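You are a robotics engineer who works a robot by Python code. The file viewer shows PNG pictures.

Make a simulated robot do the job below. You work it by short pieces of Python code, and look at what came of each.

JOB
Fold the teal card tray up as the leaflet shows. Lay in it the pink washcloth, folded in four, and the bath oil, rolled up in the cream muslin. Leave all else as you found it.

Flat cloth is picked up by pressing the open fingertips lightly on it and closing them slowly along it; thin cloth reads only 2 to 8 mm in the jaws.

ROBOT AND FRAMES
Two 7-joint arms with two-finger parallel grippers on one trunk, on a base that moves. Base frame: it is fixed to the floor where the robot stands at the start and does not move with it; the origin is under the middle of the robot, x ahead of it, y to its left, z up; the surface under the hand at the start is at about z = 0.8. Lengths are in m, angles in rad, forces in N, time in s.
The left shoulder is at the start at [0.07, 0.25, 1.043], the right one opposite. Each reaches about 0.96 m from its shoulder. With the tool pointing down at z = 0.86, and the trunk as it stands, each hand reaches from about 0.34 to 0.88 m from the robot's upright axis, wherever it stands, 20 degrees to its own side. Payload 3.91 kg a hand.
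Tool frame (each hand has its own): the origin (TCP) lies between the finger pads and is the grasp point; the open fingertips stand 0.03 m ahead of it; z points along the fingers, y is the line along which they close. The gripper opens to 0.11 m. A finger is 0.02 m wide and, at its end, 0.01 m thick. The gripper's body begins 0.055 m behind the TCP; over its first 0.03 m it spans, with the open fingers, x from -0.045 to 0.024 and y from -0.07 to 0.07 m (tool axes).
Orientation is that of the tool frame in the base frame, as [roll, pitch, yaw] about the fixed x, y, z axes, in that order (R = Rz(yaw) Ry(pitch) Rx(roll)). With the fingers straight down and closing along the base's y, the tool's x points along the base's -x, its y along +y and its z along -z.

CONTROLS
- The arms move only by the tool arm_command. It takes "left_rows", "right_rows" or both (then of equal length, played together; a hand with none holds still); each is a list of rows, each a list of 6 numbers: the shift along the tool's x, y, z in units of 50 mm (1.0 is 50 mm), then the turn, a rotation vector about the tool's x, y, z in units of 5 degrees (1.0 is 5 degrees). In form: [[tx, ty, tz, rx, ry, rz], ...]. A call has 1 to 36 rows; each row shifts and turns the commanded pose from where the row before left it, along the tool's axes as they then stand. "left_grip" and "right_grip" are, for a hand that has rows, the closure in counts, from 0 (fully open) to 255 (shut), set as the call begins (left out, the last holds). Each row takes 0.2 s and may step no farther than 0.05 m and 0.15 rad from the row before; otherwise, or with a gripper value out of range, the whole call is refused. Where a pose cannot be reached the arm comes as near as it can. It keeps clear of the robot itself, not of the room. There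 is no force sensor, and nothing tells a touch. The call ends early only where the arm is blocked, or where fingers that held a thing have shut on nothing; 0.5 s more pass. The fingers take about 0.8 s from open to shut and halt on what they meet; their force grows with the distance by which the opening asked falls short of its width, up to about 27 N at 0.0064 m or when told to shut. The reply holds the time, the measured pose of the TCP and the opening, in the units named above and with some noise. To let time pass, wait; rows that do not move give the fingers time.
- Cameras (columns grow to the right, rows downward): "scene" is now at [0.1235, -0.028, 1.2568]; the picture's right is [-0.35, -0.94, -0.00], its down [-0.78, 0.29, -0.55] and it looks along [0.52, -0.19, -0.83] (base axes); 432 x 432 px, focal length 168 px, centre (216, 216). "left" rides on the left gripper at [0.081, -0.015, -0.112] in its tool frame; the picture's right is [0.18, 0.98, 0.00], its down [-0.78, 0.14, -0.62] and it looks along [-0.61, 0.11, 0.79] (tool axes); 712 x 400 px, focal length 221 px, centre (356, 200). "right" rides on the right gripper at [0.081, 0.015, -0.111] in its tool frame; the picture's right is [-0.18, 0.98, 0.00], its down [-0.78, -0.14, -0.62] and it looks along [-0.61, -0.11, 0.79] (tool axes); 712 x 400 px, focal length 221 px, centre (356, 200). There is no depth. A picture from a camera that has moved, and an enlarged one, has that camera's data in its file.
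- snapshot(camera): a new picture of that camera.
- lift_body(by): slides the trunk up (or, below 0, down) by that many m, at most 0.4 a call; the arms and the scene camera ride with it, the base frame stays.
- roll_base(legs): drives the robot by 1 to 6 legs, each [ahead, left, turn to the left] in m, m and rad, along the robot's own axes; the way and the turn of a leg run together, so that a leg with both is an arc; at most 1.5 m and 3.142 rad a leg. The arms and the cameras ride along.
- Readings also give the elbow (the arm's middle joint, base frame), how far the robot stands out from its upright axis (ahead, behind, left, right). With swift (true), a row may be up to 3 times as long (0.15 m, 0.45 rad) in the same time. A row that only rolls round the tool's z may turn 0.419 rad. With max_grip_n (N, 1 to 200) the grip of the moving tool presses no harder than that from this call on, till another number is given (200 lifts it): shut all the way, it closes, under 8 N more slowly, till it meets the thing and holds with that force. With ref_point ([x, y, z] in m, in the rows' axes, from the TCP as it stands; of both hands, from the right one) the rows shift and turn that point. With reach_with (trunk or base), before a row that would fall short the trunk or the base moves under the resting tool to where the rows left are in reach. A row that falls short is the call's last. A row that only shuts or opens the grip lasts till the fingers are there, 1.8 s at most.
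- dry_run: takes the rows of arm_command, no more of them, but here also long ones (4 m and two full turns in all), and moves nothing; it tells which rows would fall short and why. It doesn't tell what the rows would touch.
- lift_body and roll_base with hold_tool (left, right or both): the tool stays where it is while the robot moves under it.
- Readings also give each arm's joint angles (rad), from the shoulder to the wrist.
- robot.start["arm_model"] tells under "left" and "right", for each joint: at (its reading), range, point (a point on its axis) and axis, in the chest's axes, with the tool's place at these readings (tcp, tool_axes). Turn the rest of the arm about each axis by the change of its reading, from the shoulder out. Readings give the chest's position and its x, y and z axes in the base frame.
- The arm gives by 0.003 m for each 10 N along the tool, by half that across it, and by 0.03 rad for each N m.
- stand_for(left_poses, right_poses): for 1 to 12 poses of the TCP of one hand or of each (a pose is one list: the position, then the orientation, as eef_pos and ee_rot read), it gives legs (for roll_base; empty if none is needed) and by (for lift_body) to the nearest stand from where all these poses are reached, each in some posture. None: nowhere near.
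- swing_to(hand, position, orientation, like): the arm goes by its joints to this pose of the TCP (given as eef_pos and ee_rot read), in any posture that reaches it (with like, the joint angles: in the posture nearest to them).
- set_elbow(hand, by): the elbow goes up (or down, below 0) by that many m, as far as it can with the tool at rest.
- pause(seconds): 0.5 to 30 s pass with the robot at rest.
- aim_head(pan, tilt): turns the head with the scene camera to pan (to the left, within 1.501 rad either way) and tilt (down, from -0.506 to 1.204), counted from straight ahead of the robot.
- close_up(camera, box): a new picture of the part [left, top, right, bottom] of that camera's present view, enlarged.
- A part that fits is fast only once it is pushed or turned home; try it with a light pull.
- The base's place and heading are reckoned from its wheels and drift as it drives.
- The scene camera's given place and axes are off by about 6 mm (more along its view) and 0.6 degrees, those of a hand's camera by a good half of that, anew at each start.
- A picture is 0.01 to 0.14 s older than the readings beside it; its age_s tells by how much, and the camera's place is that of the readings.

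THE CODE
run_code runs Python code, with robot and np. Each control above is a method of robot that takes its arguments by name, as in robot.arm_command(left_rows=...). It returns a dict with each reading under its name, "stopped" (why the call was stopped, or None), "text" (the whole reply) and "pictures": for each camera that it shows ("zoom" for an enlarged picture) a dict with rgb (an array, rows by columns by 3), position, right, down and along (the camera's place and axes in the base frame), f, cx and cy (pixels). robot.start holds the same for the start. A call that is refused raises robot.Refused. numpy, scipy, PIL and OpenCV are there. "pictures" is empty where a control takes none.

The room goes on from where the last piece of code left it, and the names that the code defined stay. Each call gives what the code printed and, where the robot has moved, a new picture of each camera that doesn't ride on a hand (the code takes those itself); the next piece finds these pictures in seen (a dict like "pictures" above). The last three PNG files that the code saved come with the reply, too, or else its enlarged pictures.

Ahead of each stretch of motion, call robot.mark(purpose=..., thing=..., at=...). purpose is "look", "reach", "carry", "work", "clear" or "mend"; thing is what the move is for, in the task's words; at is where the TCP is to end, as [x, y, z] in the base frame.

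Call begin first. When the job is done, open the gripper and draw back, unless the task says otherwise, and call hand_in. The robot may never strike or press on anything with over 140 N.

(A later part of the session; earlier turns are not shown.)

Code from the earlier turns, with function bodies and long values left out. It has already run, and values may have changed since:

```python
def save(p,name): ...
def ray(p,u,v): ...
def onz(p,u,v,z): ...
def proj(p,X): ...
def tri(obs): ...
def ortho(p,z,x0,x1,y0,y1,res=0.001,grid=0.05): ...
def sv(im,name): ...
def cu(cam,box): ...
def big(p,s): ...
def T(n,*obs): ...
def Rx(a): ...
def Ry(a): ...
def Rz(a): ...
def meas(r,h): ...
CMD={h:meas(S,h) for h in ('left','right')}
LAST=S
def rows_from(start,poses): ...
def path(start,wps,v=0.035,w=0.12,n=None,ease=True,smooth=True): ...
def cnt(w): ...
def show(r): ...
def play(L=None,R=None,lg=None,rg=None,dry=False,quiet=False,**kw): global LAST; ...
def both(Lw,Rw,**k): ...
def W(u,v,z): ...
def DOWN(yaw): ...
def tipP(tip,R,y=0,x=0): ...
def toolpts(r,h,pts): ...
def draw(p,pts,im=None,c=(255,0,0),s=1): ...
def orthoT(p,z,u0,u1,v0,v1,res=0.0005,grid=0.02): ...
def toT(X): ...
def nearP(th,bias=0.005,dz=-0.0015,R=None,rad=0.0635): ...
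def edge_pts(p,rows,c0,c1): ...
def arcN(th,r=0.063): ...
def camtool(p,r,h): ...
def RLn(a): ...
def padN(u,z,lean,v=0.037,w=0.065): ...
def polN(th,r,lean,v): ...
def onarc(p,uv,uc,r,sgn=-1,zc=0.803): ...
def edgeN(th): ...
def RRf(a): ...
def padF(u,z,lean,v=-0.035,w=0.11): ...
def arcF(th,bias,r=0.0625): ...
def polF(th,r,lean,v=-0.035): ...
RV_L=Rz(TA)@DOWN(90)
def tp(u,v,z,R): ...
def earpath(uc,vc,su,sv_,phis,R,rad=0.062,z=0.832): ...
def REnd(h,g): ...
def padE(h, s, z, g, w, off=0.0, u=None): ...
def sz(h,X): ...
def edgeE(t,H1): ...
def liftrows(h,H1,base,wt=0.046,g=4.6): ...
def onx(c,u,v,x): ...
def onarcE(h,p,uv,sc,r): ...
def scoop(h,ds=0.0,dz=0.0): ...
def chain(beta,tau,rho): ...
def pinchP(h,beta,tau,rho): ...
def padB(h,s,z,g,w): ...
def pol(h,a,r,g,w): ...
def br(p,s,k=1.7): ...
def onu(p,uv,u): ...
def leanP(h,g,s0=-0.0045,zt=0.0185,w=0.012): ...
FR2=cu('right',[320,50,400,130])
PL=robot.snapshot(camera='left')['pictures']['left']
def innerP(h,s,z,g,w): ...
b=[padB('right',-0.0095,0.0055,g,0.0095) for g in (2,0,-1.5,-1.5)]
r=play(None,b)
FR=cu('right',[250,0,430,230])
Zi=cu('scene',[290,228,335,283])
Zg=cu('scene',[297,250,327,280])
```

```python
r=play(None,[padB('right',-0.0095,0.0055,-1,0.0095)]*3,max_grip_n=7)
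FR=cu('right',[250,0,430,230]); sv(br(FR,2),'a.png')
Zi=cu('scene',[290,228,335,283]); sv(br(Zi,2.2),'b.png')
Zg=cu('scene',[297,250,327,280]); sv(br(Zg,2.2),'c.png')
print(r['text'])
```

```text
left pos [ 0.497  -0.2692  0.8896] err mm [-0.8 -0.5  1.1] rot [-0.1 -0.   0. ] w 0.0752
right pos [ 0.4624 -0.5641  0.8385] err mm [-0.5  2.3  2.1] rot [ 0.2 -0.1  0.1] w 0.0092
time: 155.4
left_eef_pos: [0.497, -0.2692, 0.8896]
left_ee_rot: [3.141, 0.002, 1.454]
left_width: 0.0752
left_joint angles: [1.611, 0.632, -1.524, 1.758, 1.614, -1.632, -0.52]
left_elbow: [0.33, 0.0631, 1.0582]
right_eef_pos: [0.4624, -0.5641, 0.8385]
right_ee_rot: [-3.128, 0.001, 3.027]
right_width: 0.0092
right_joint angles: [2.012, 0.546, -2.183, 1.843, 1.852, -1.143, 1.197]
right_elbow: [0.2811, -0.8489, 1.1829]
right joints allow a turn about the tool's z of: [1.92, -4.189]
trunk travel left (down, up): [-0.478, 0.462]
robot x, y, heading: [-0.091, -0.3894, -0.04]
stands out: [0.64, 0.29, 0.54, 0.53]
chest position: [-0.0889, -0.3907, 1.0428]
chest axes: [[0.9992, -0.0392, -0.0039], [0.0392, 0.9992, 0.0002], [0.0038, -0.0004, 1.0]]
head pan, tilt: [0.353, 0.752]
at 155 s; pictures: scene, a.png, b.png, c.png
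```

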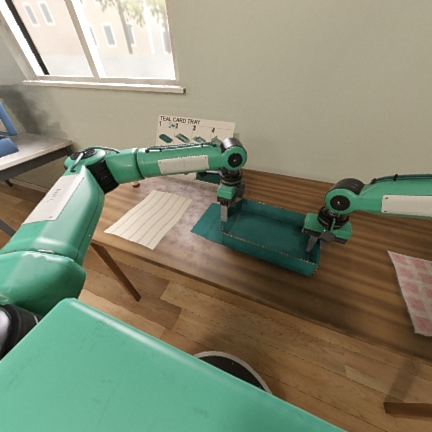

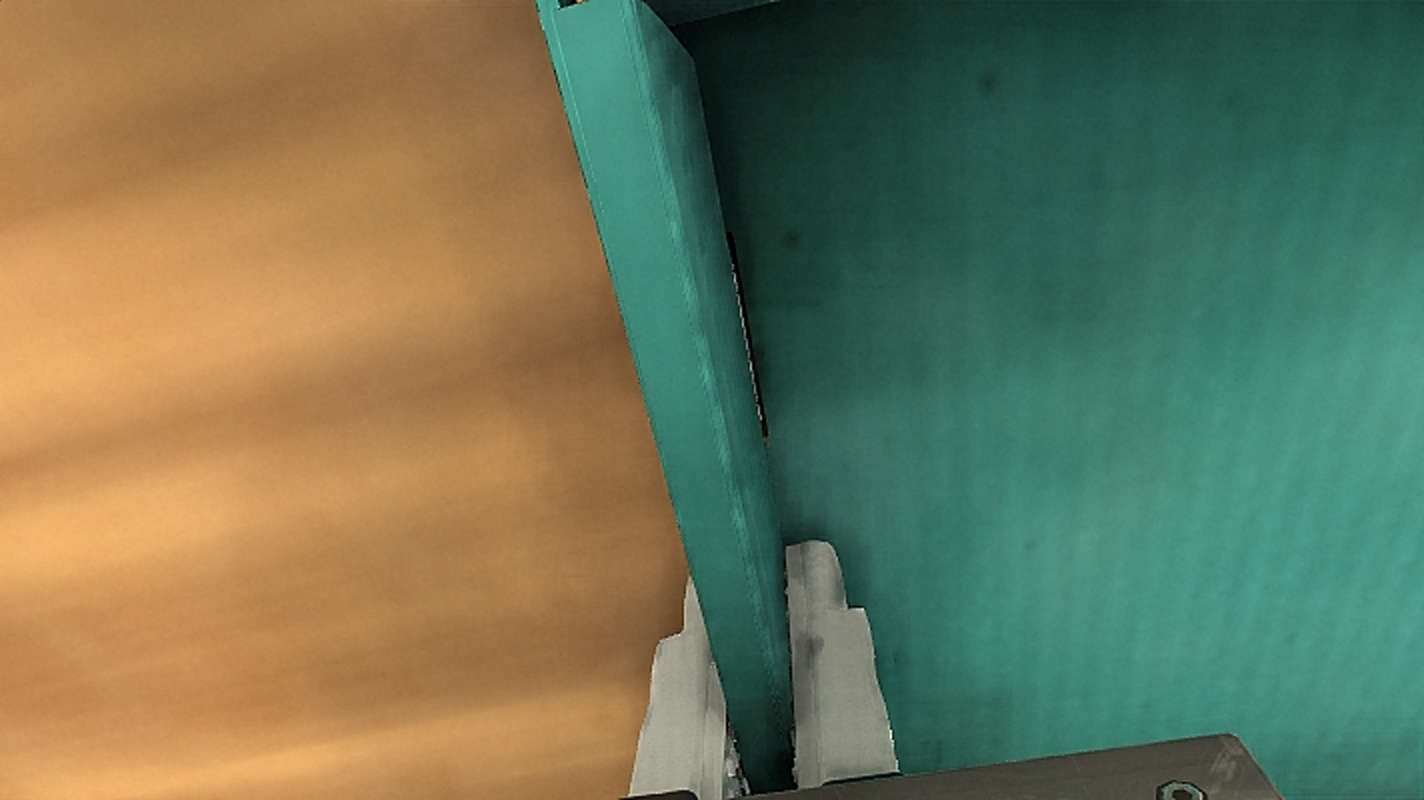

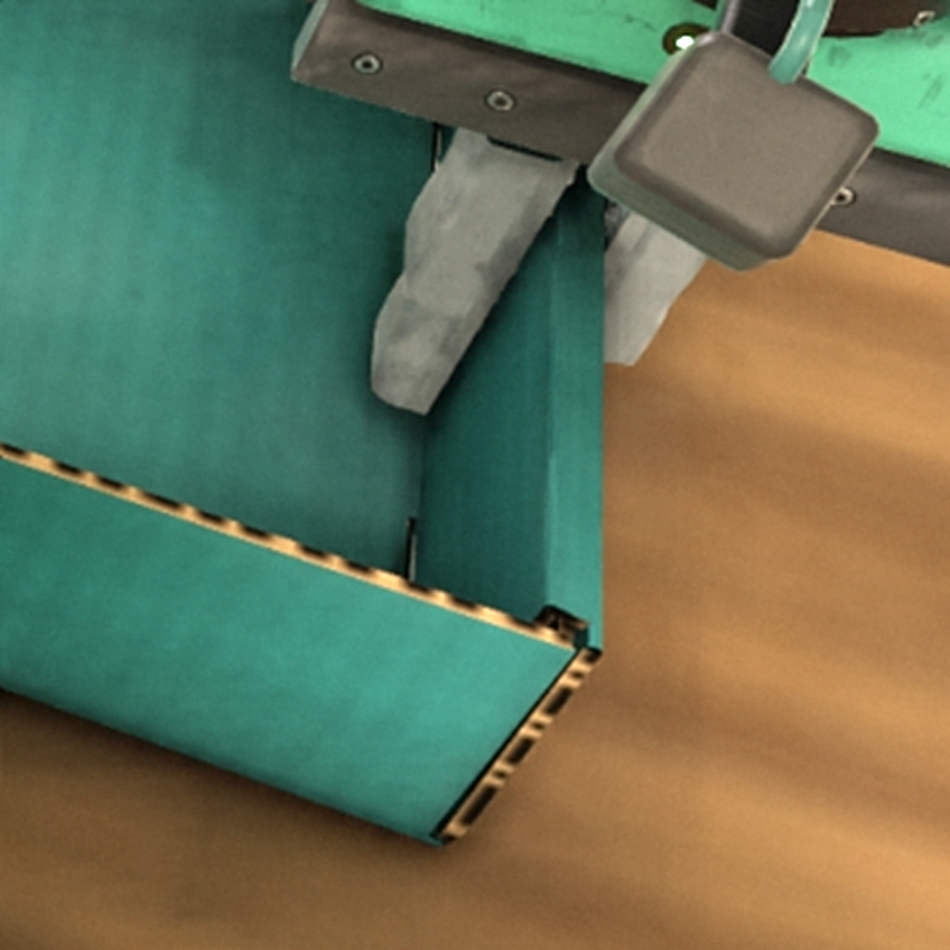

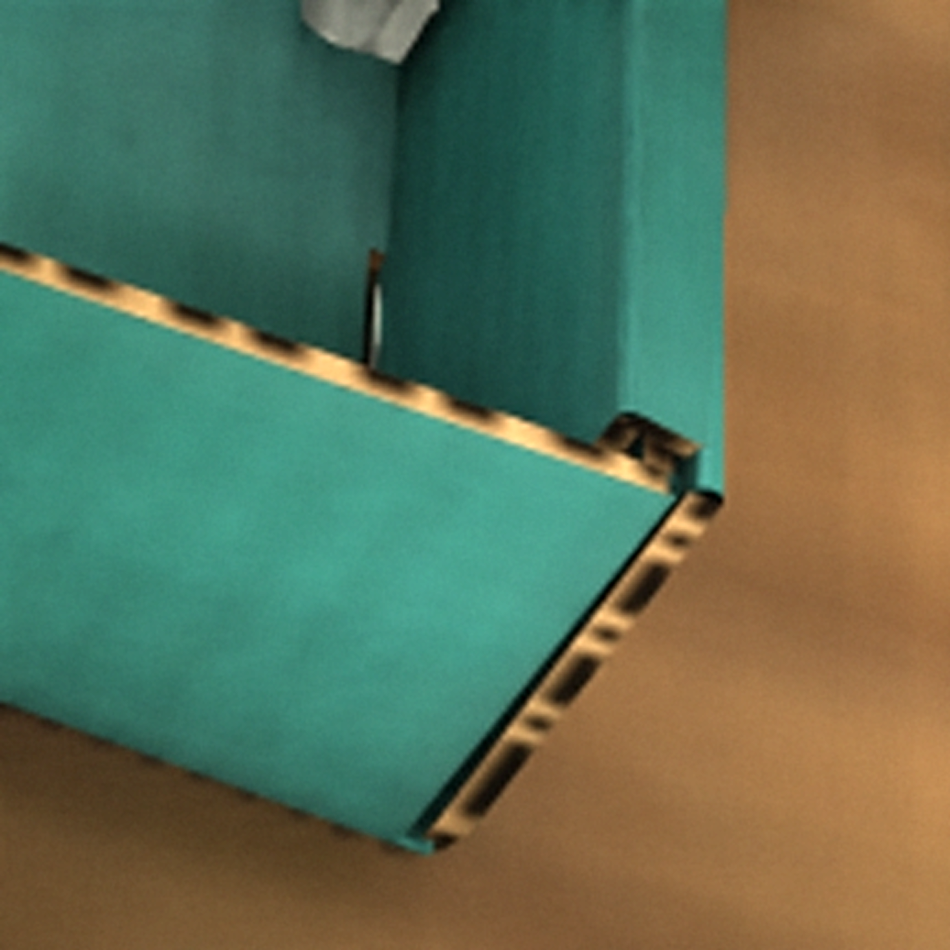

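```python
b=[padB('right',-0.0095,z,-1,0.0095) for z in (0.003,0.0,-0.003,-0.005,-0.005)]
robot.mark(purpose='work',thing='teal card tray, right inner wall',at=list(b[-1][0]))
r=play(None,b,max_grip_n=10)
print([sz('right',x).round(4) for x in toolpts(LAST,'right',[[0,-r['right_width']/2,0.03],[0,r['right_width']/2,0.03]])])
FR=cu('right',[250,0,430,230]); sv(br(FR,2),'a.png')
Zi=cu('scene',[290,228,335,283]); sv(br(Zi,2.2),'b.png')
Zg=cu('scene',[297,250,327,280]); sv(br(Zg,2.2),'c.png')
```

```text
left pos [ 0.4969 -0.2689  0.8899] err mm [-0.9 -0.2  1.4] rot [-0.1 -0.1  0. ] w 0.0752
right pos [ 0.4623 -0.564   0.8342] err mm [-0.6  2.4  8.3] rot [ 0.2 -0.3  0.1] w 0.0095
[array([-0.0081,  0.0018,  0.0043]), array([0.0014, 0.0016, 0.0043])]
at 157 s; pictures: scene, a.png, b.png, c.png
```

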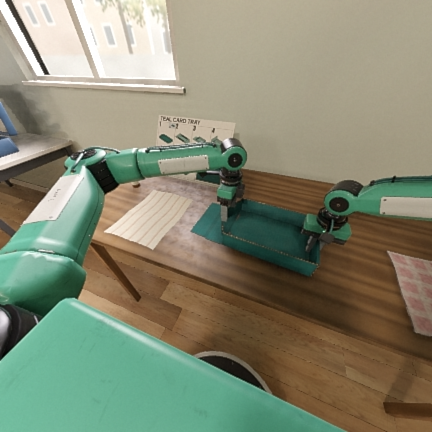

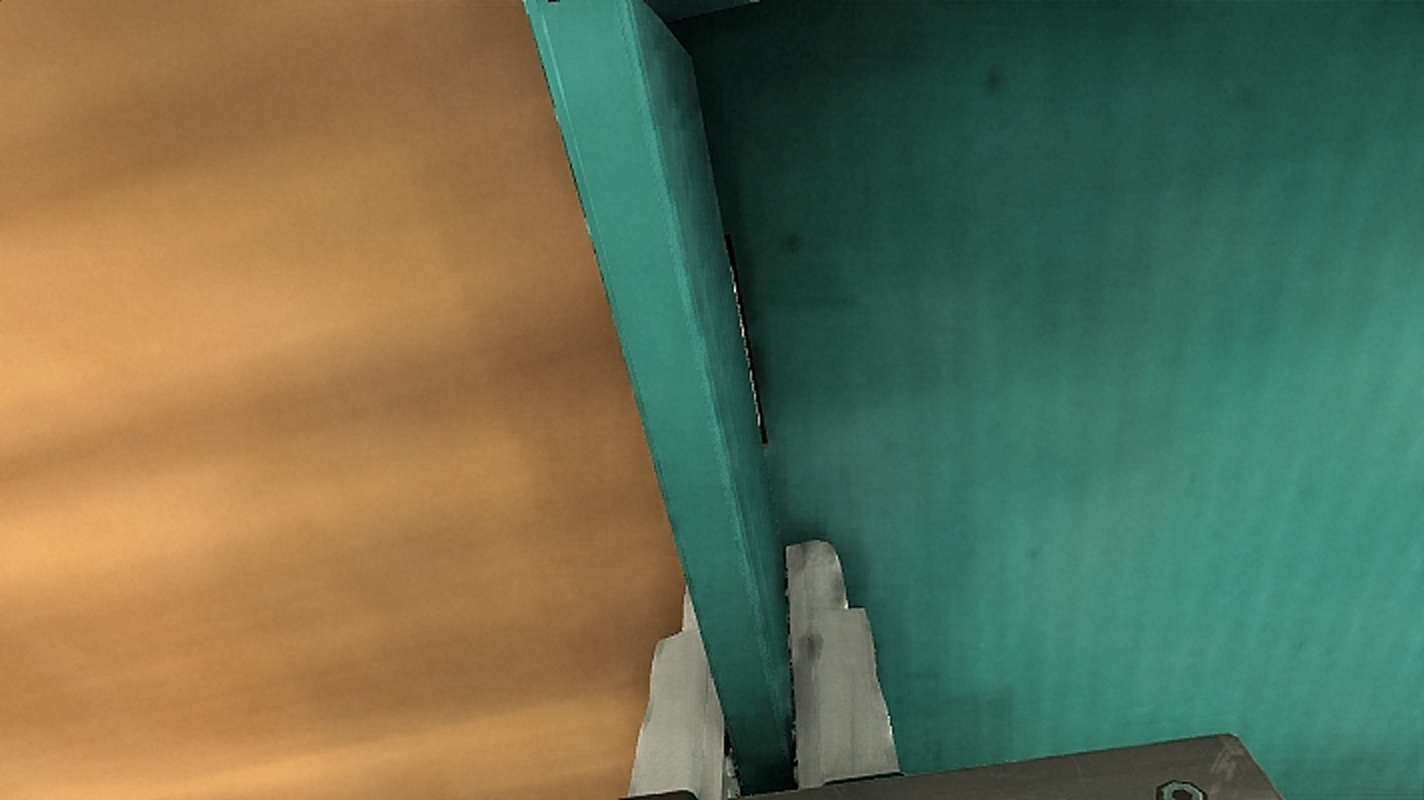

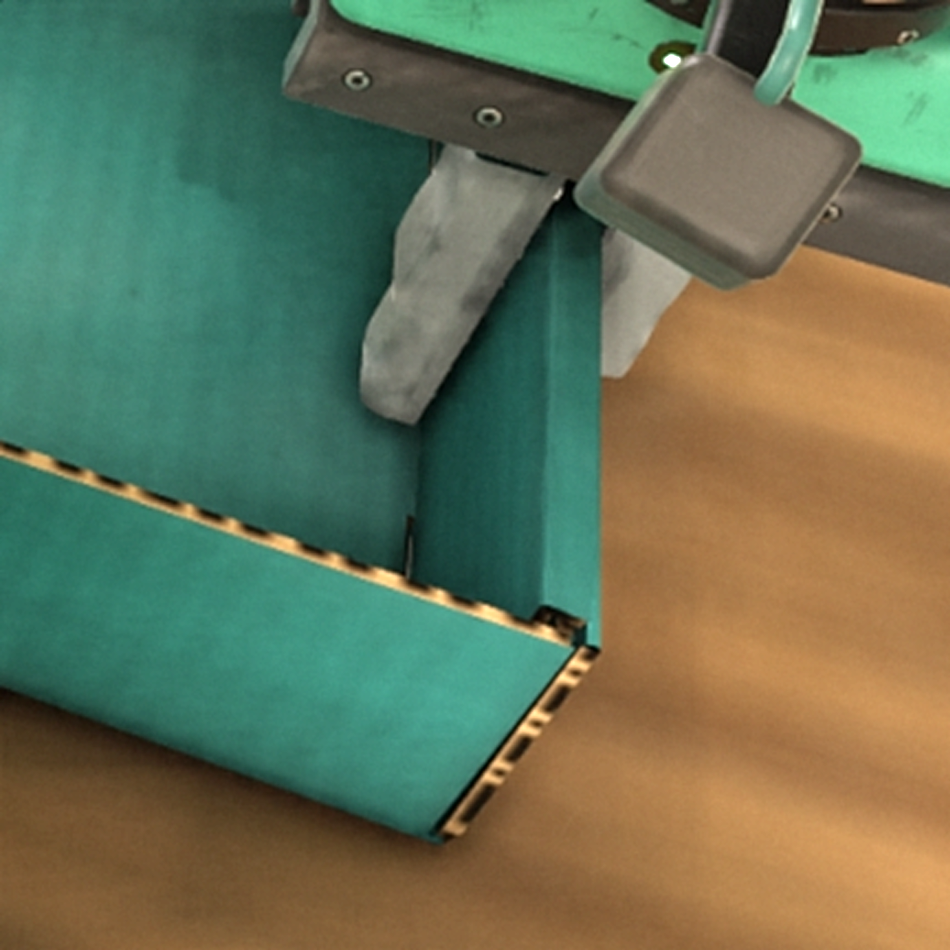

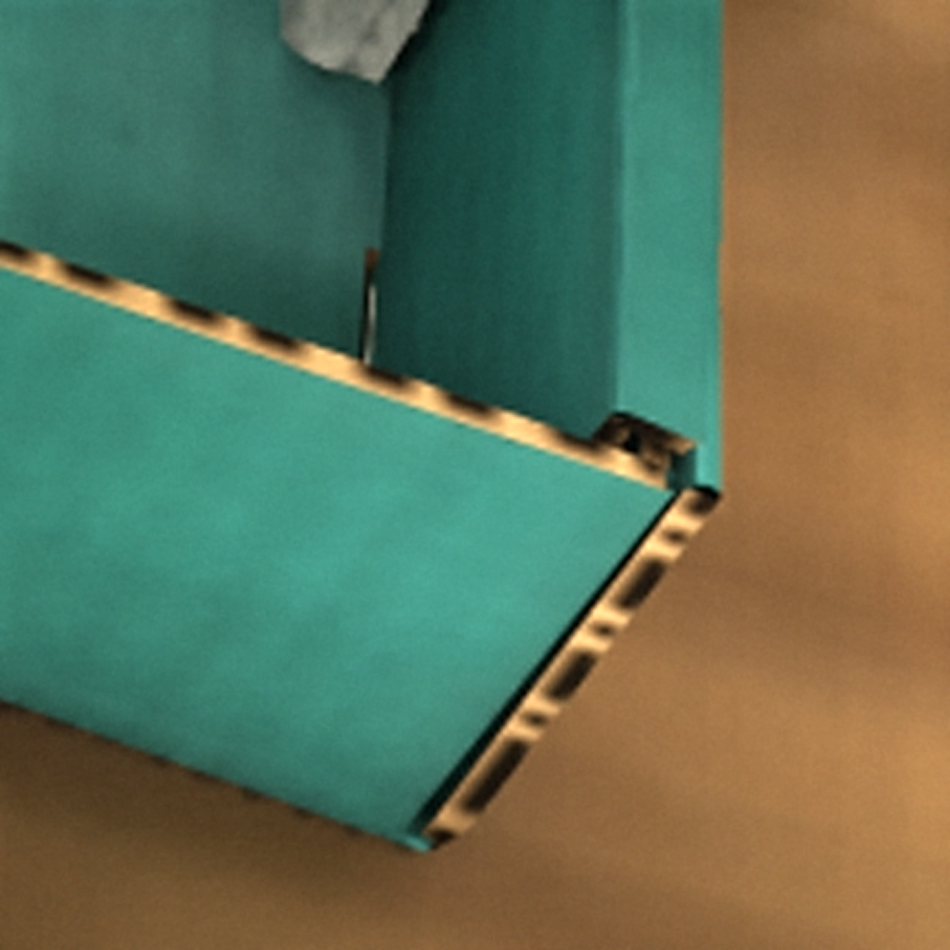

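```python
robot.mark(purpose='clear',thing='teal card tray, right inner wall',at=list(padB('right',-0.016,0.078,0,0.024)[0]))
b=[padB('right',-0.016,z,0,0.024) for z in (0.001,0.006)]+path(padB('right',-0.016,0.006,0,0.024),[padB('right',-0.016,0.075,0,0.024)],v=0.022)
r=play(None,b,rg=0.024,max_grip_n=200)
PR=robot.snapshot(camera='right')['pictures']['right']; sv(br(PR,2,1.4),'a.png')
Zi=cu('scene',[280,205,340,283]); sv(br(Zi,2.2),'b.png')
Zg=cu('scene',[297,250,327,280]); sv(br(Zg,2.2),'c.png')
```

```text
left pos [ 0.4971 -0.2691  0.8897] err mm [-0.7 -0.4  1.2] rot [-0.1 -0.   0. ] w 0.0755
right pos [ 0.4618 -0.5645  0.9063] err mm [-1.1  1.6  0.3] rot [-0.2  0.   0.1] w 0.0245
at 159 s; pictures: scene, a.png, b.png, c.png
```

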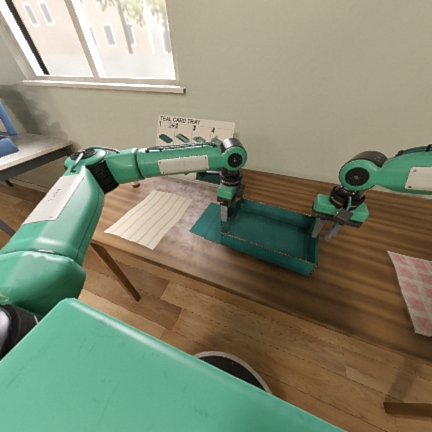

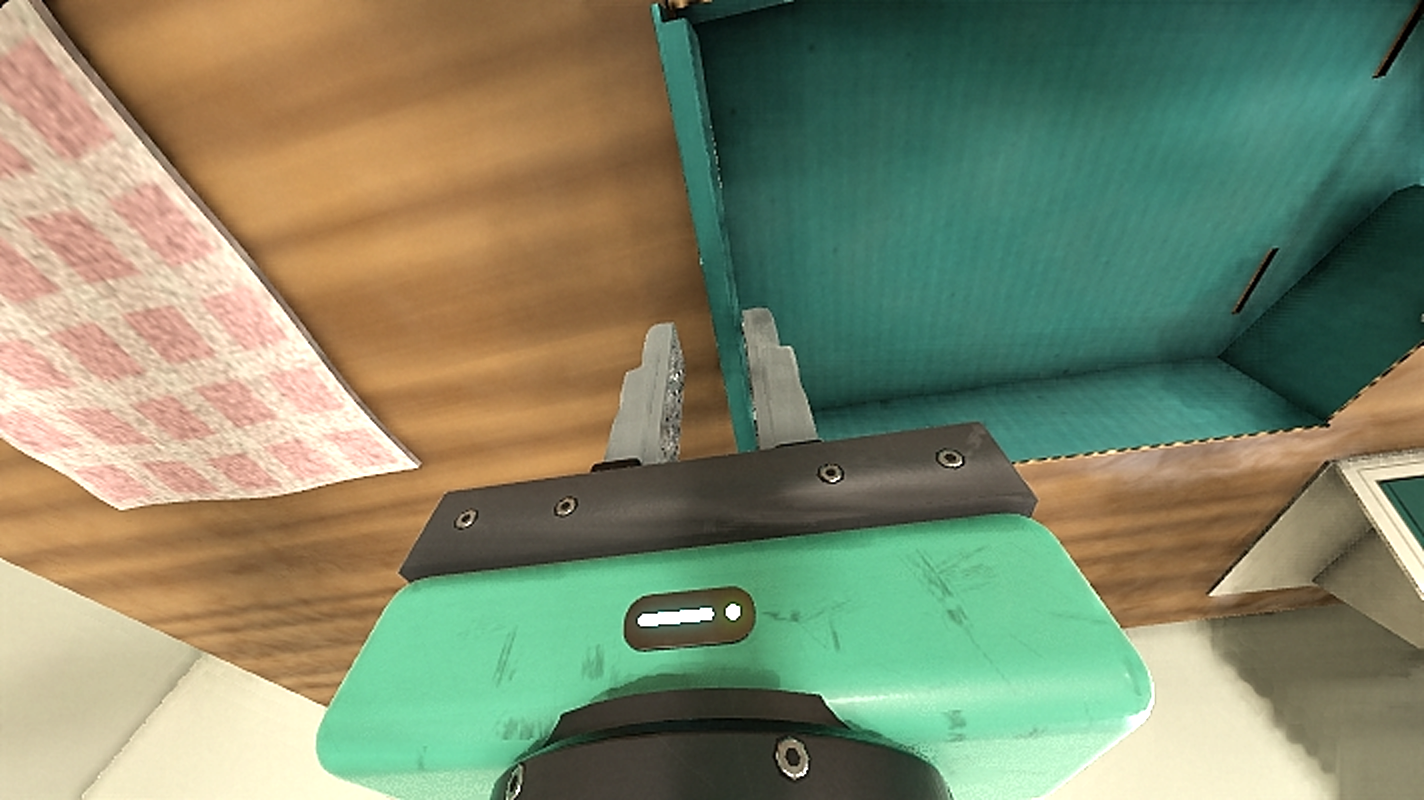

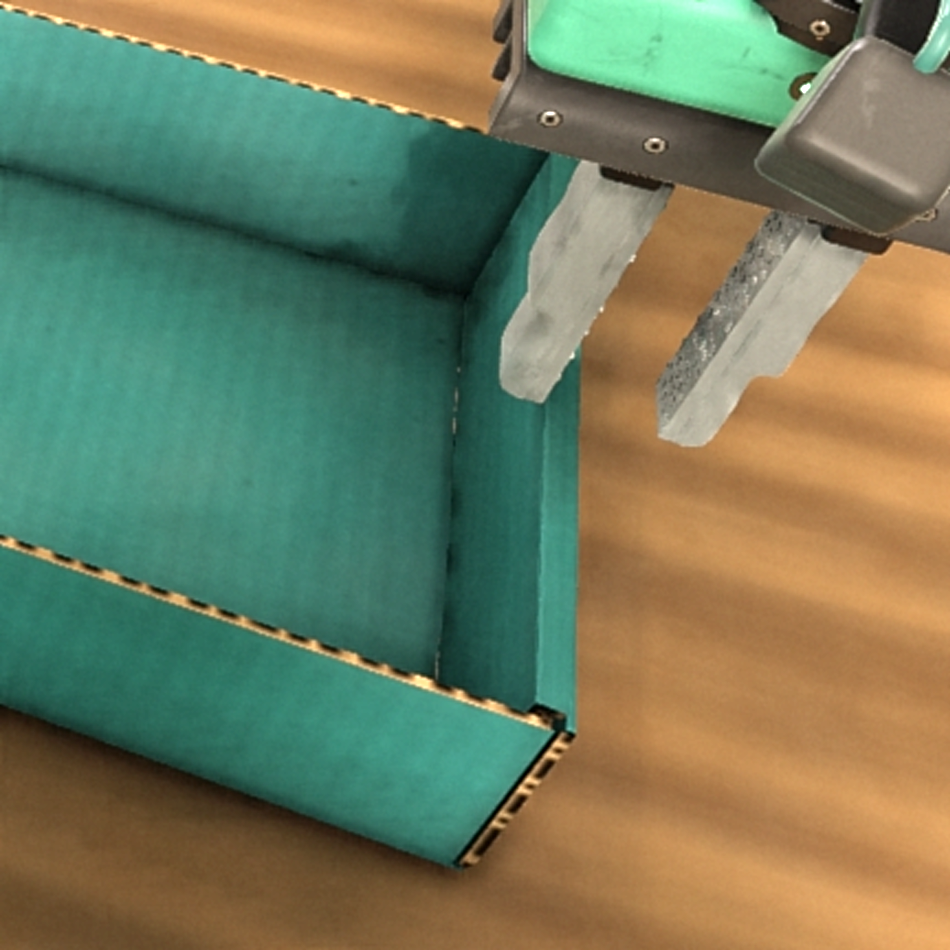

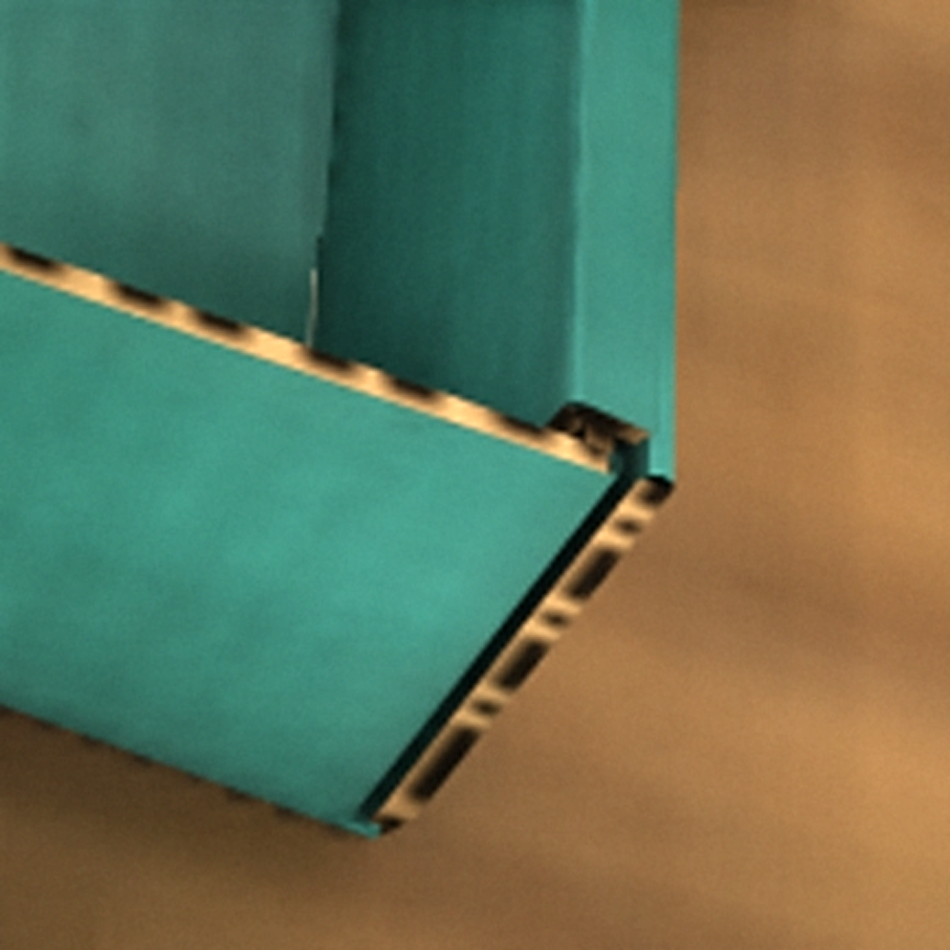

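```python
for uv in [(690/2,120/2),(712/2,120/2),(713/2,300/2),(731/2,300/2)]: print(sz('right',onz(PR,*uv,0.866)).round(4))
q=sz('right',onz(PR,731/2,300/2,0.866))
sP=q[0]-0.001
b=path(CMD['right'],[padB('right',sP,0.070,0,0.0)],n=2)
robot.mark(purpose='work',thing='teal card tray, right inner wall',at=list(padB('right',sP,0.054,0,0.0)[0]))
b+=[padB('right',sP,z,0,0.0) for z in (0.066,0.062,0.058,0.054,0.053)]
r=play(None,b,rg=0.0)
print([sz('right',x).round(4) for x in toolpts(LAST,'right',[[0,0,0.03]])])
Zi=cu('scene',[280,205,340,283]); sv(br(Zi,2.2),'b.png')
Zg=cu('scene',[297,250,327,280]); sv(br(Zg,2.2),'c.png')
FR=cu('right',[250,0,430,230]); sv(br(FR,2),'a.png')
```

```text
[ 0.0016  0.0635 -0.0632]
[ 0.0079  0.0635 -0.062 ]
[-0.0018  0.0635 -0.0056]
[ 0.0049  0.0635 -0.0045]
left pos [ 0.4964 -0.2686  0.8898] err mm [-1.4  0.1  1.3] rot [-0.1 -0.   0. ] w 0.0752
right pos [ 0.4623 -0.5555  0.8966] err mm [-1.5  2.8 12.6] rot [-0.2 -0.3  0.1] w 0.0
[array([0.0054, 0.0641, 0.0033])]
at 161 s; pictures: scene, b.png, c.png, a.png
```

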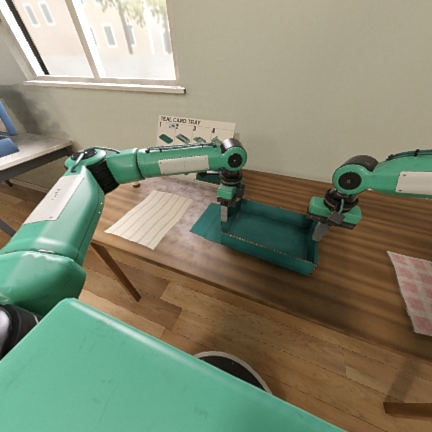

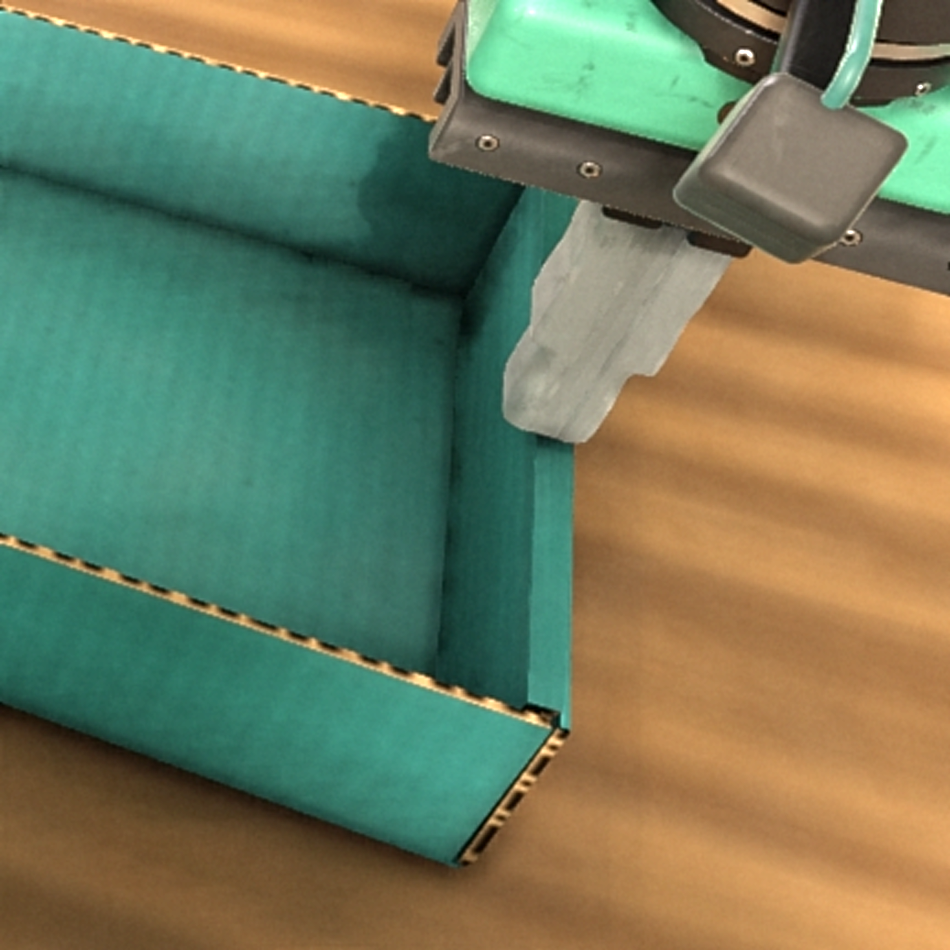

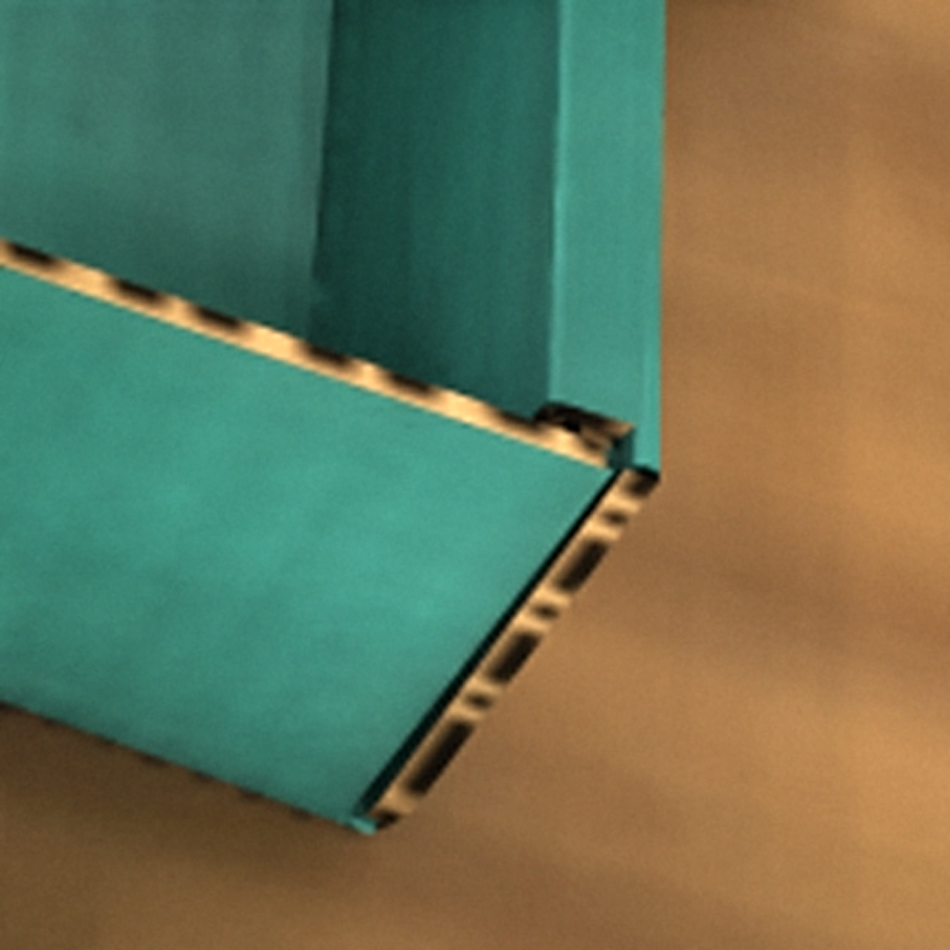

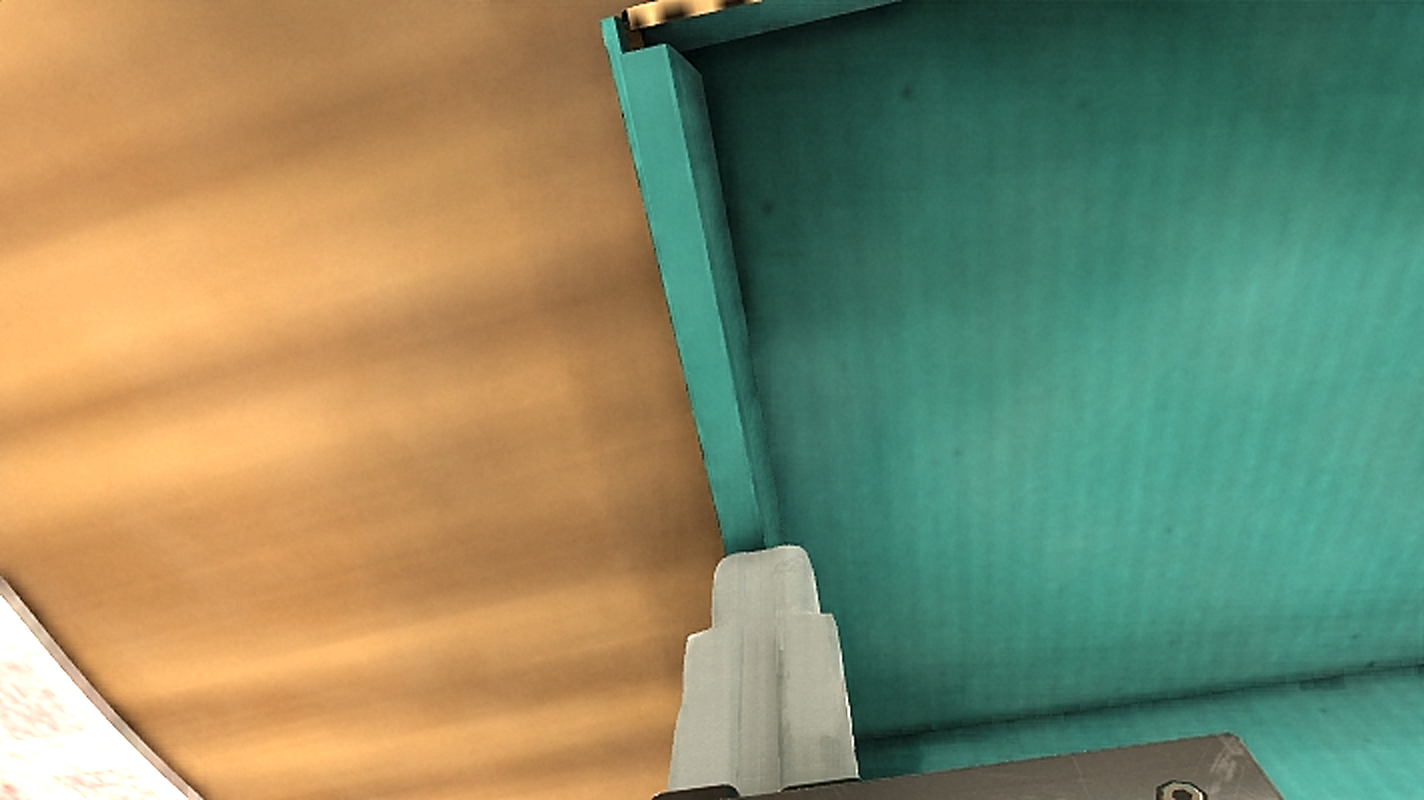

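```python
a=path(CMD['left'],[tp(0.005,0.152,0.878,RV_L)],n=3)
b=path(CMD['right'],[padB('right',sP,0.060,0,0.0)],n=3)
robot.mark(purpose='clear',thing='teal card tray, left ears',at=list(a[-1][0]))
r=play(a,b)
robot.mark(purpose='reach',thing='teal card tray, floor',at=list(padB('right',-0.003,-0.006,0.5,0.11)[0]))
r=play(None,[padB('right',sP+0.002,0.074,0,0.0)],quiet=True)
b=path(CMD['right'],[padB('right',-0.025,0.078,0,0.11),padB('right',-0.011,0.066,0.5,0.11),padB('right',-0.009,0.012,0.5,0.11)],v=0.02)
r=play(None,b,rg=0.11)
PR=robot.snapshot(camera='right')['pictures']['right']; sv(br(PR,2,1.4),'a.png')
PL=robot.snapshot(camera='left')['pictures']['left']; sv(br(PL,2,1.2),'b.png')
Zi=cu('scene',[190,180,340,290]); sv(br(Zi,2.5,1.3),'c.png')
```

```text
left pos [ 0.4971 -0.2657  0.9084] err mm [-1.1 -0.   0.4] rot [-0.2 -0.   0. ] w 0.0755
right pos [ 0.4624 -0.5566  0.897 ] err mm [-1.4  1.7  6. ] rot [-0.3  0.   0.1] w 0.0
left pos [ 0.4974 -0.2658  0.9086] err mm [-0.8 -0.1  0.6] rot [-0.2 -0.   0. ] w 0.0755
right pos [ 0.4671 -0.5153  0.8439] err mm [-1.6  1.4  0.4] rot [-0.2  0.1  0.2] w 0.11
at 164 s; pictures: scene, a.png, b.png, c.png
```

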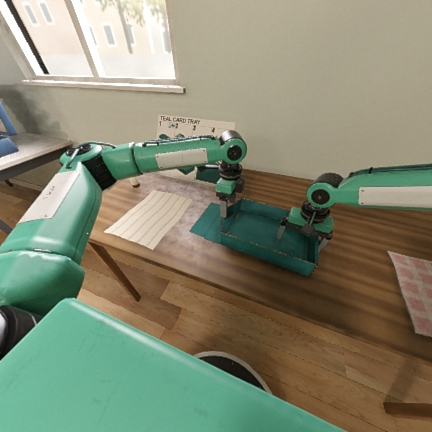

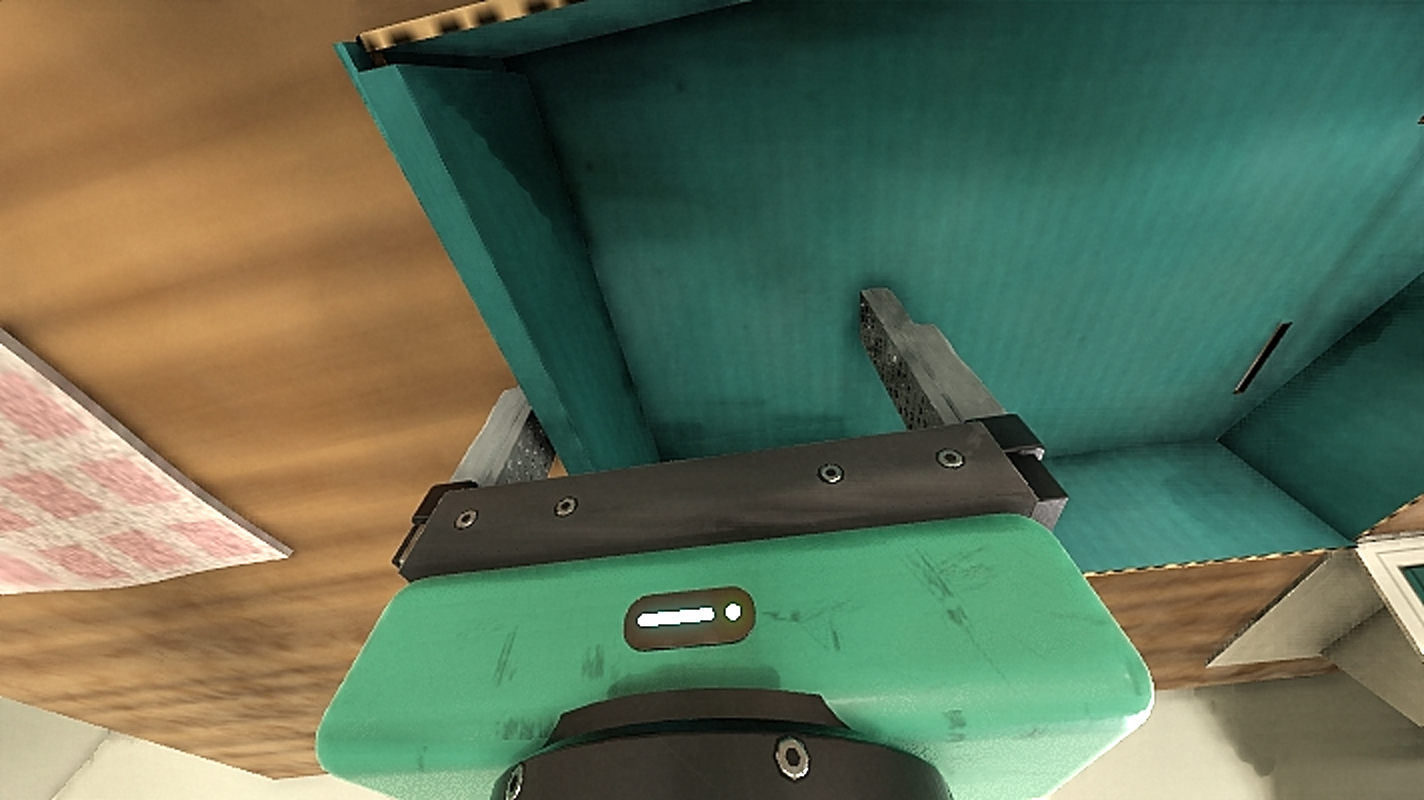

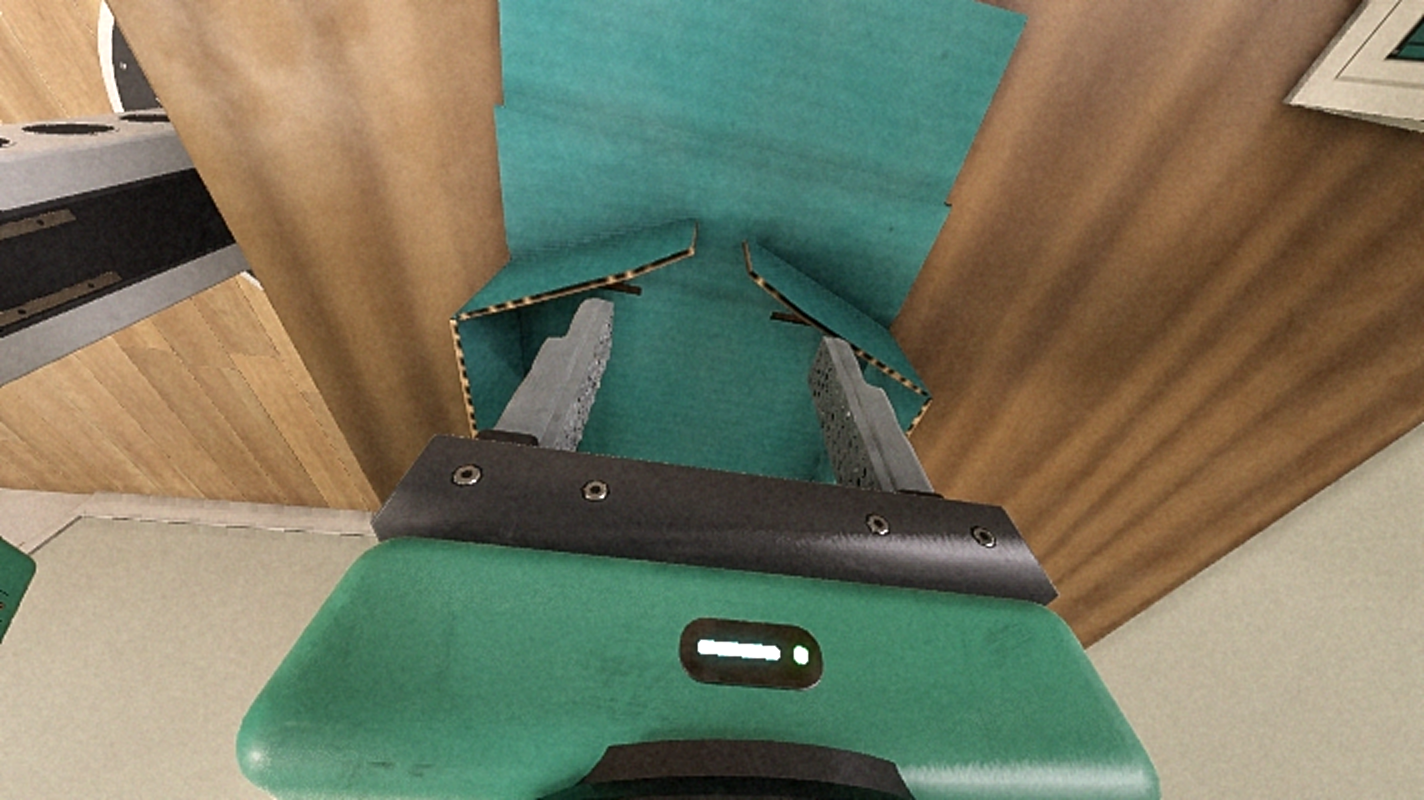

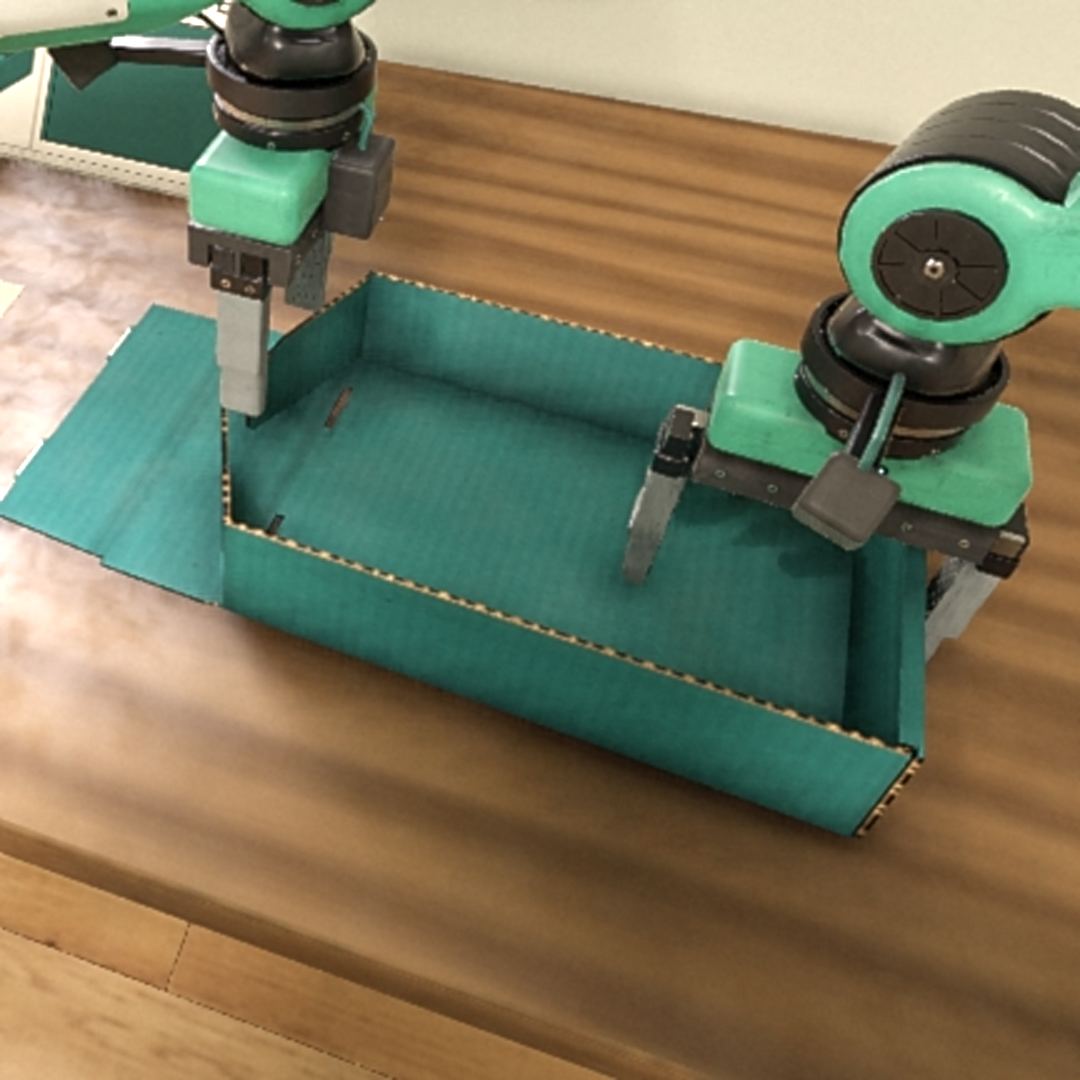

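```python
for uv in [(336/2,44/2),(420/2,215/2),(520/2,390/2)]: print('outer top',sz('right',onz(PR,*uv,0.865)).round(4))
for n,uv,z in [('nroot',(455,320),0.863),('nch',(632,274),0.86),('ntip',(693,250),0.848),('ntip low',(695,222),0.808),('froot',(930,398),0.863),('fch',(795,309),0.86),('ftip',(750,274),0.848),('ftip low',(746,243),0.808),('slotN',(640,290),0.803),('slotF',(772,316),0.803),('stepN',(497,106),0.803),('stepF',(950,206),0.803),('cornF',(1027,17),0.803),('baseN',(512,258),0.803),('baseF',(892,325),0.803)]:
    print(n,toT(onz(PL,uv[0]/2,uv[1]/2,z)).round(4))
q=sz('right',onz(PR,520/2,390/2,0.865))
b=[padB('right',q[0]-0.002,0.006,0.7,0.11),padB('right',q[0]-0.0005,0.002,0.7,0.11),padB('right',q[0],-0.0055,0.7,0.11)]
r=play(None,b)
```

```text
outer top [ 0.0004  0.0625 -0.0895]
outer top [-0.0014  0.0625 -0.063 ]
outer top [-0.0009  0.0625 -0.0188]
nroot [-0.0955  0.1345  0.863 ]
nch [-0.0282  0.1646  0.86  ]
ntip [-0.0067  0.1734  0.848 ]
ntip low [-0.007   0.1724  0.808 ]
froot [0.1082 0.1316 0.863 ]
fch [0.0364 0.1617 0.86  ]
ftip [0.0174 0.1679 0.848 ]
ftip low [0.0185 0.1671 0.808 ]
slotN [-0.0299  0.1319  0.803 ]
slotF [0.0419 0.1296 0.803 ]
stepN [-0.094   0.2018  0.803 ]
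stepF [0.1086 0.1991 0.803 ]
cornF [0.1032 0.2656 0.803 ]
baseN [-0.094   0.1375  0.803 ]
baseF [0.1084 0.1361 0.803 ]
left pos [ 0.4969 -0.2661  0.9088] err mm [-1.3 -0.4  0.8] rot [-0.2 -0.   0. ] w 0.0755
right pos [ 0.4687 -0.5077  0.8325] err mm [-0.9  1.1  6.3] rot [ 0.4 -0.3  0.2] w 0.11
at 165 s; pictures: scene
```

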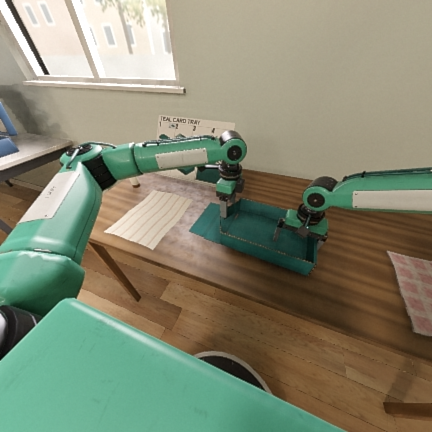

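```python
U0=0.005
a=path(CMD['left'],[tp(U0,0.183,0.874,RV_L),tp(U0,0.186,0.842,RV_L),tp(U0,0.17,0.835,RV_L)],v=0.022)
robot.mark(purpose='mend',thing='teal card tray, left ears',at=list(tp(U0,0.078,0.835,RV_L)[0]))
a+=path(a[-1],[tp(U0,0.10,0.835,RV_L),tp(U0-0.006,0.080,0.835,RV_L),tp(U0-0.019,0.078,0.835,RV_L)],v=0.022)
r=play(a,lg=0.11)
PLa=robot.snapshot(camera='left')['pictures']['left']
a=path(CMD['left'],[tp(U0+0.019,0.078,0.835,RV_L)],v=0.015)
r=play(a)
PLb=robot.snapshot(camera='left')['pictures']['left']
sv(np.vstack([br(PLa,1.3,1.3),br(PLb,1.3,1.3)]),'a.png')
a=path(CMD['left'],[tp(U0+0.003,0.10,0.835,RV_L),tp(U0,0.172,0.837,RV_L)],v=0.025)
robot.mark(purpose='clear',thing='teal card tray, left ears',at=list(a[-1][0]))
r=play(a)
PL=robot.snapshot(camera='left')['pictures']['left']; sv(br(PL,2,1.2),'b.png')
Zi=cu('scene',[190,180,340,290]); sv(br(Zi,2.5,1.3),'c.png')
```

```text
left pos [ 0.4691 -0.3368  0.8659] err mm [-1.6  0.2  0.9] rot [-0.2 -0.1  0.1] w 0.1095
right pos [ 0.4687 -0.5077  0.8325] err mm [-0.9  1.1  6.3] rot [ 0.3 -0.2  0.2] w 0.11
left pos [ 0.5073 -0.3414  0.8658] err mm [-1.1  0.   0.8] rot [-0.1  0.1  0. ] w 0.1095
right pos [ 0.4687 -0.5077  0.8325] err mm [-0.9  1.1  6.3] rot [ 0.3 -0.2  0.2] w 0.11
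left pos [ 0.4994 -0.2456  0.8671] err mm [-1.1  0.2  0.1] rot [-0.3 -0.  -0. ] w 0.1095
right pos [ 0.4687 -0.5077  0.8325] err mm [-0.9  1.1  6.3] rot [ 0.3 -0.2  0.2] w 0.11
at 172 s; pictures: scene, a.png, b.png, c.png
```

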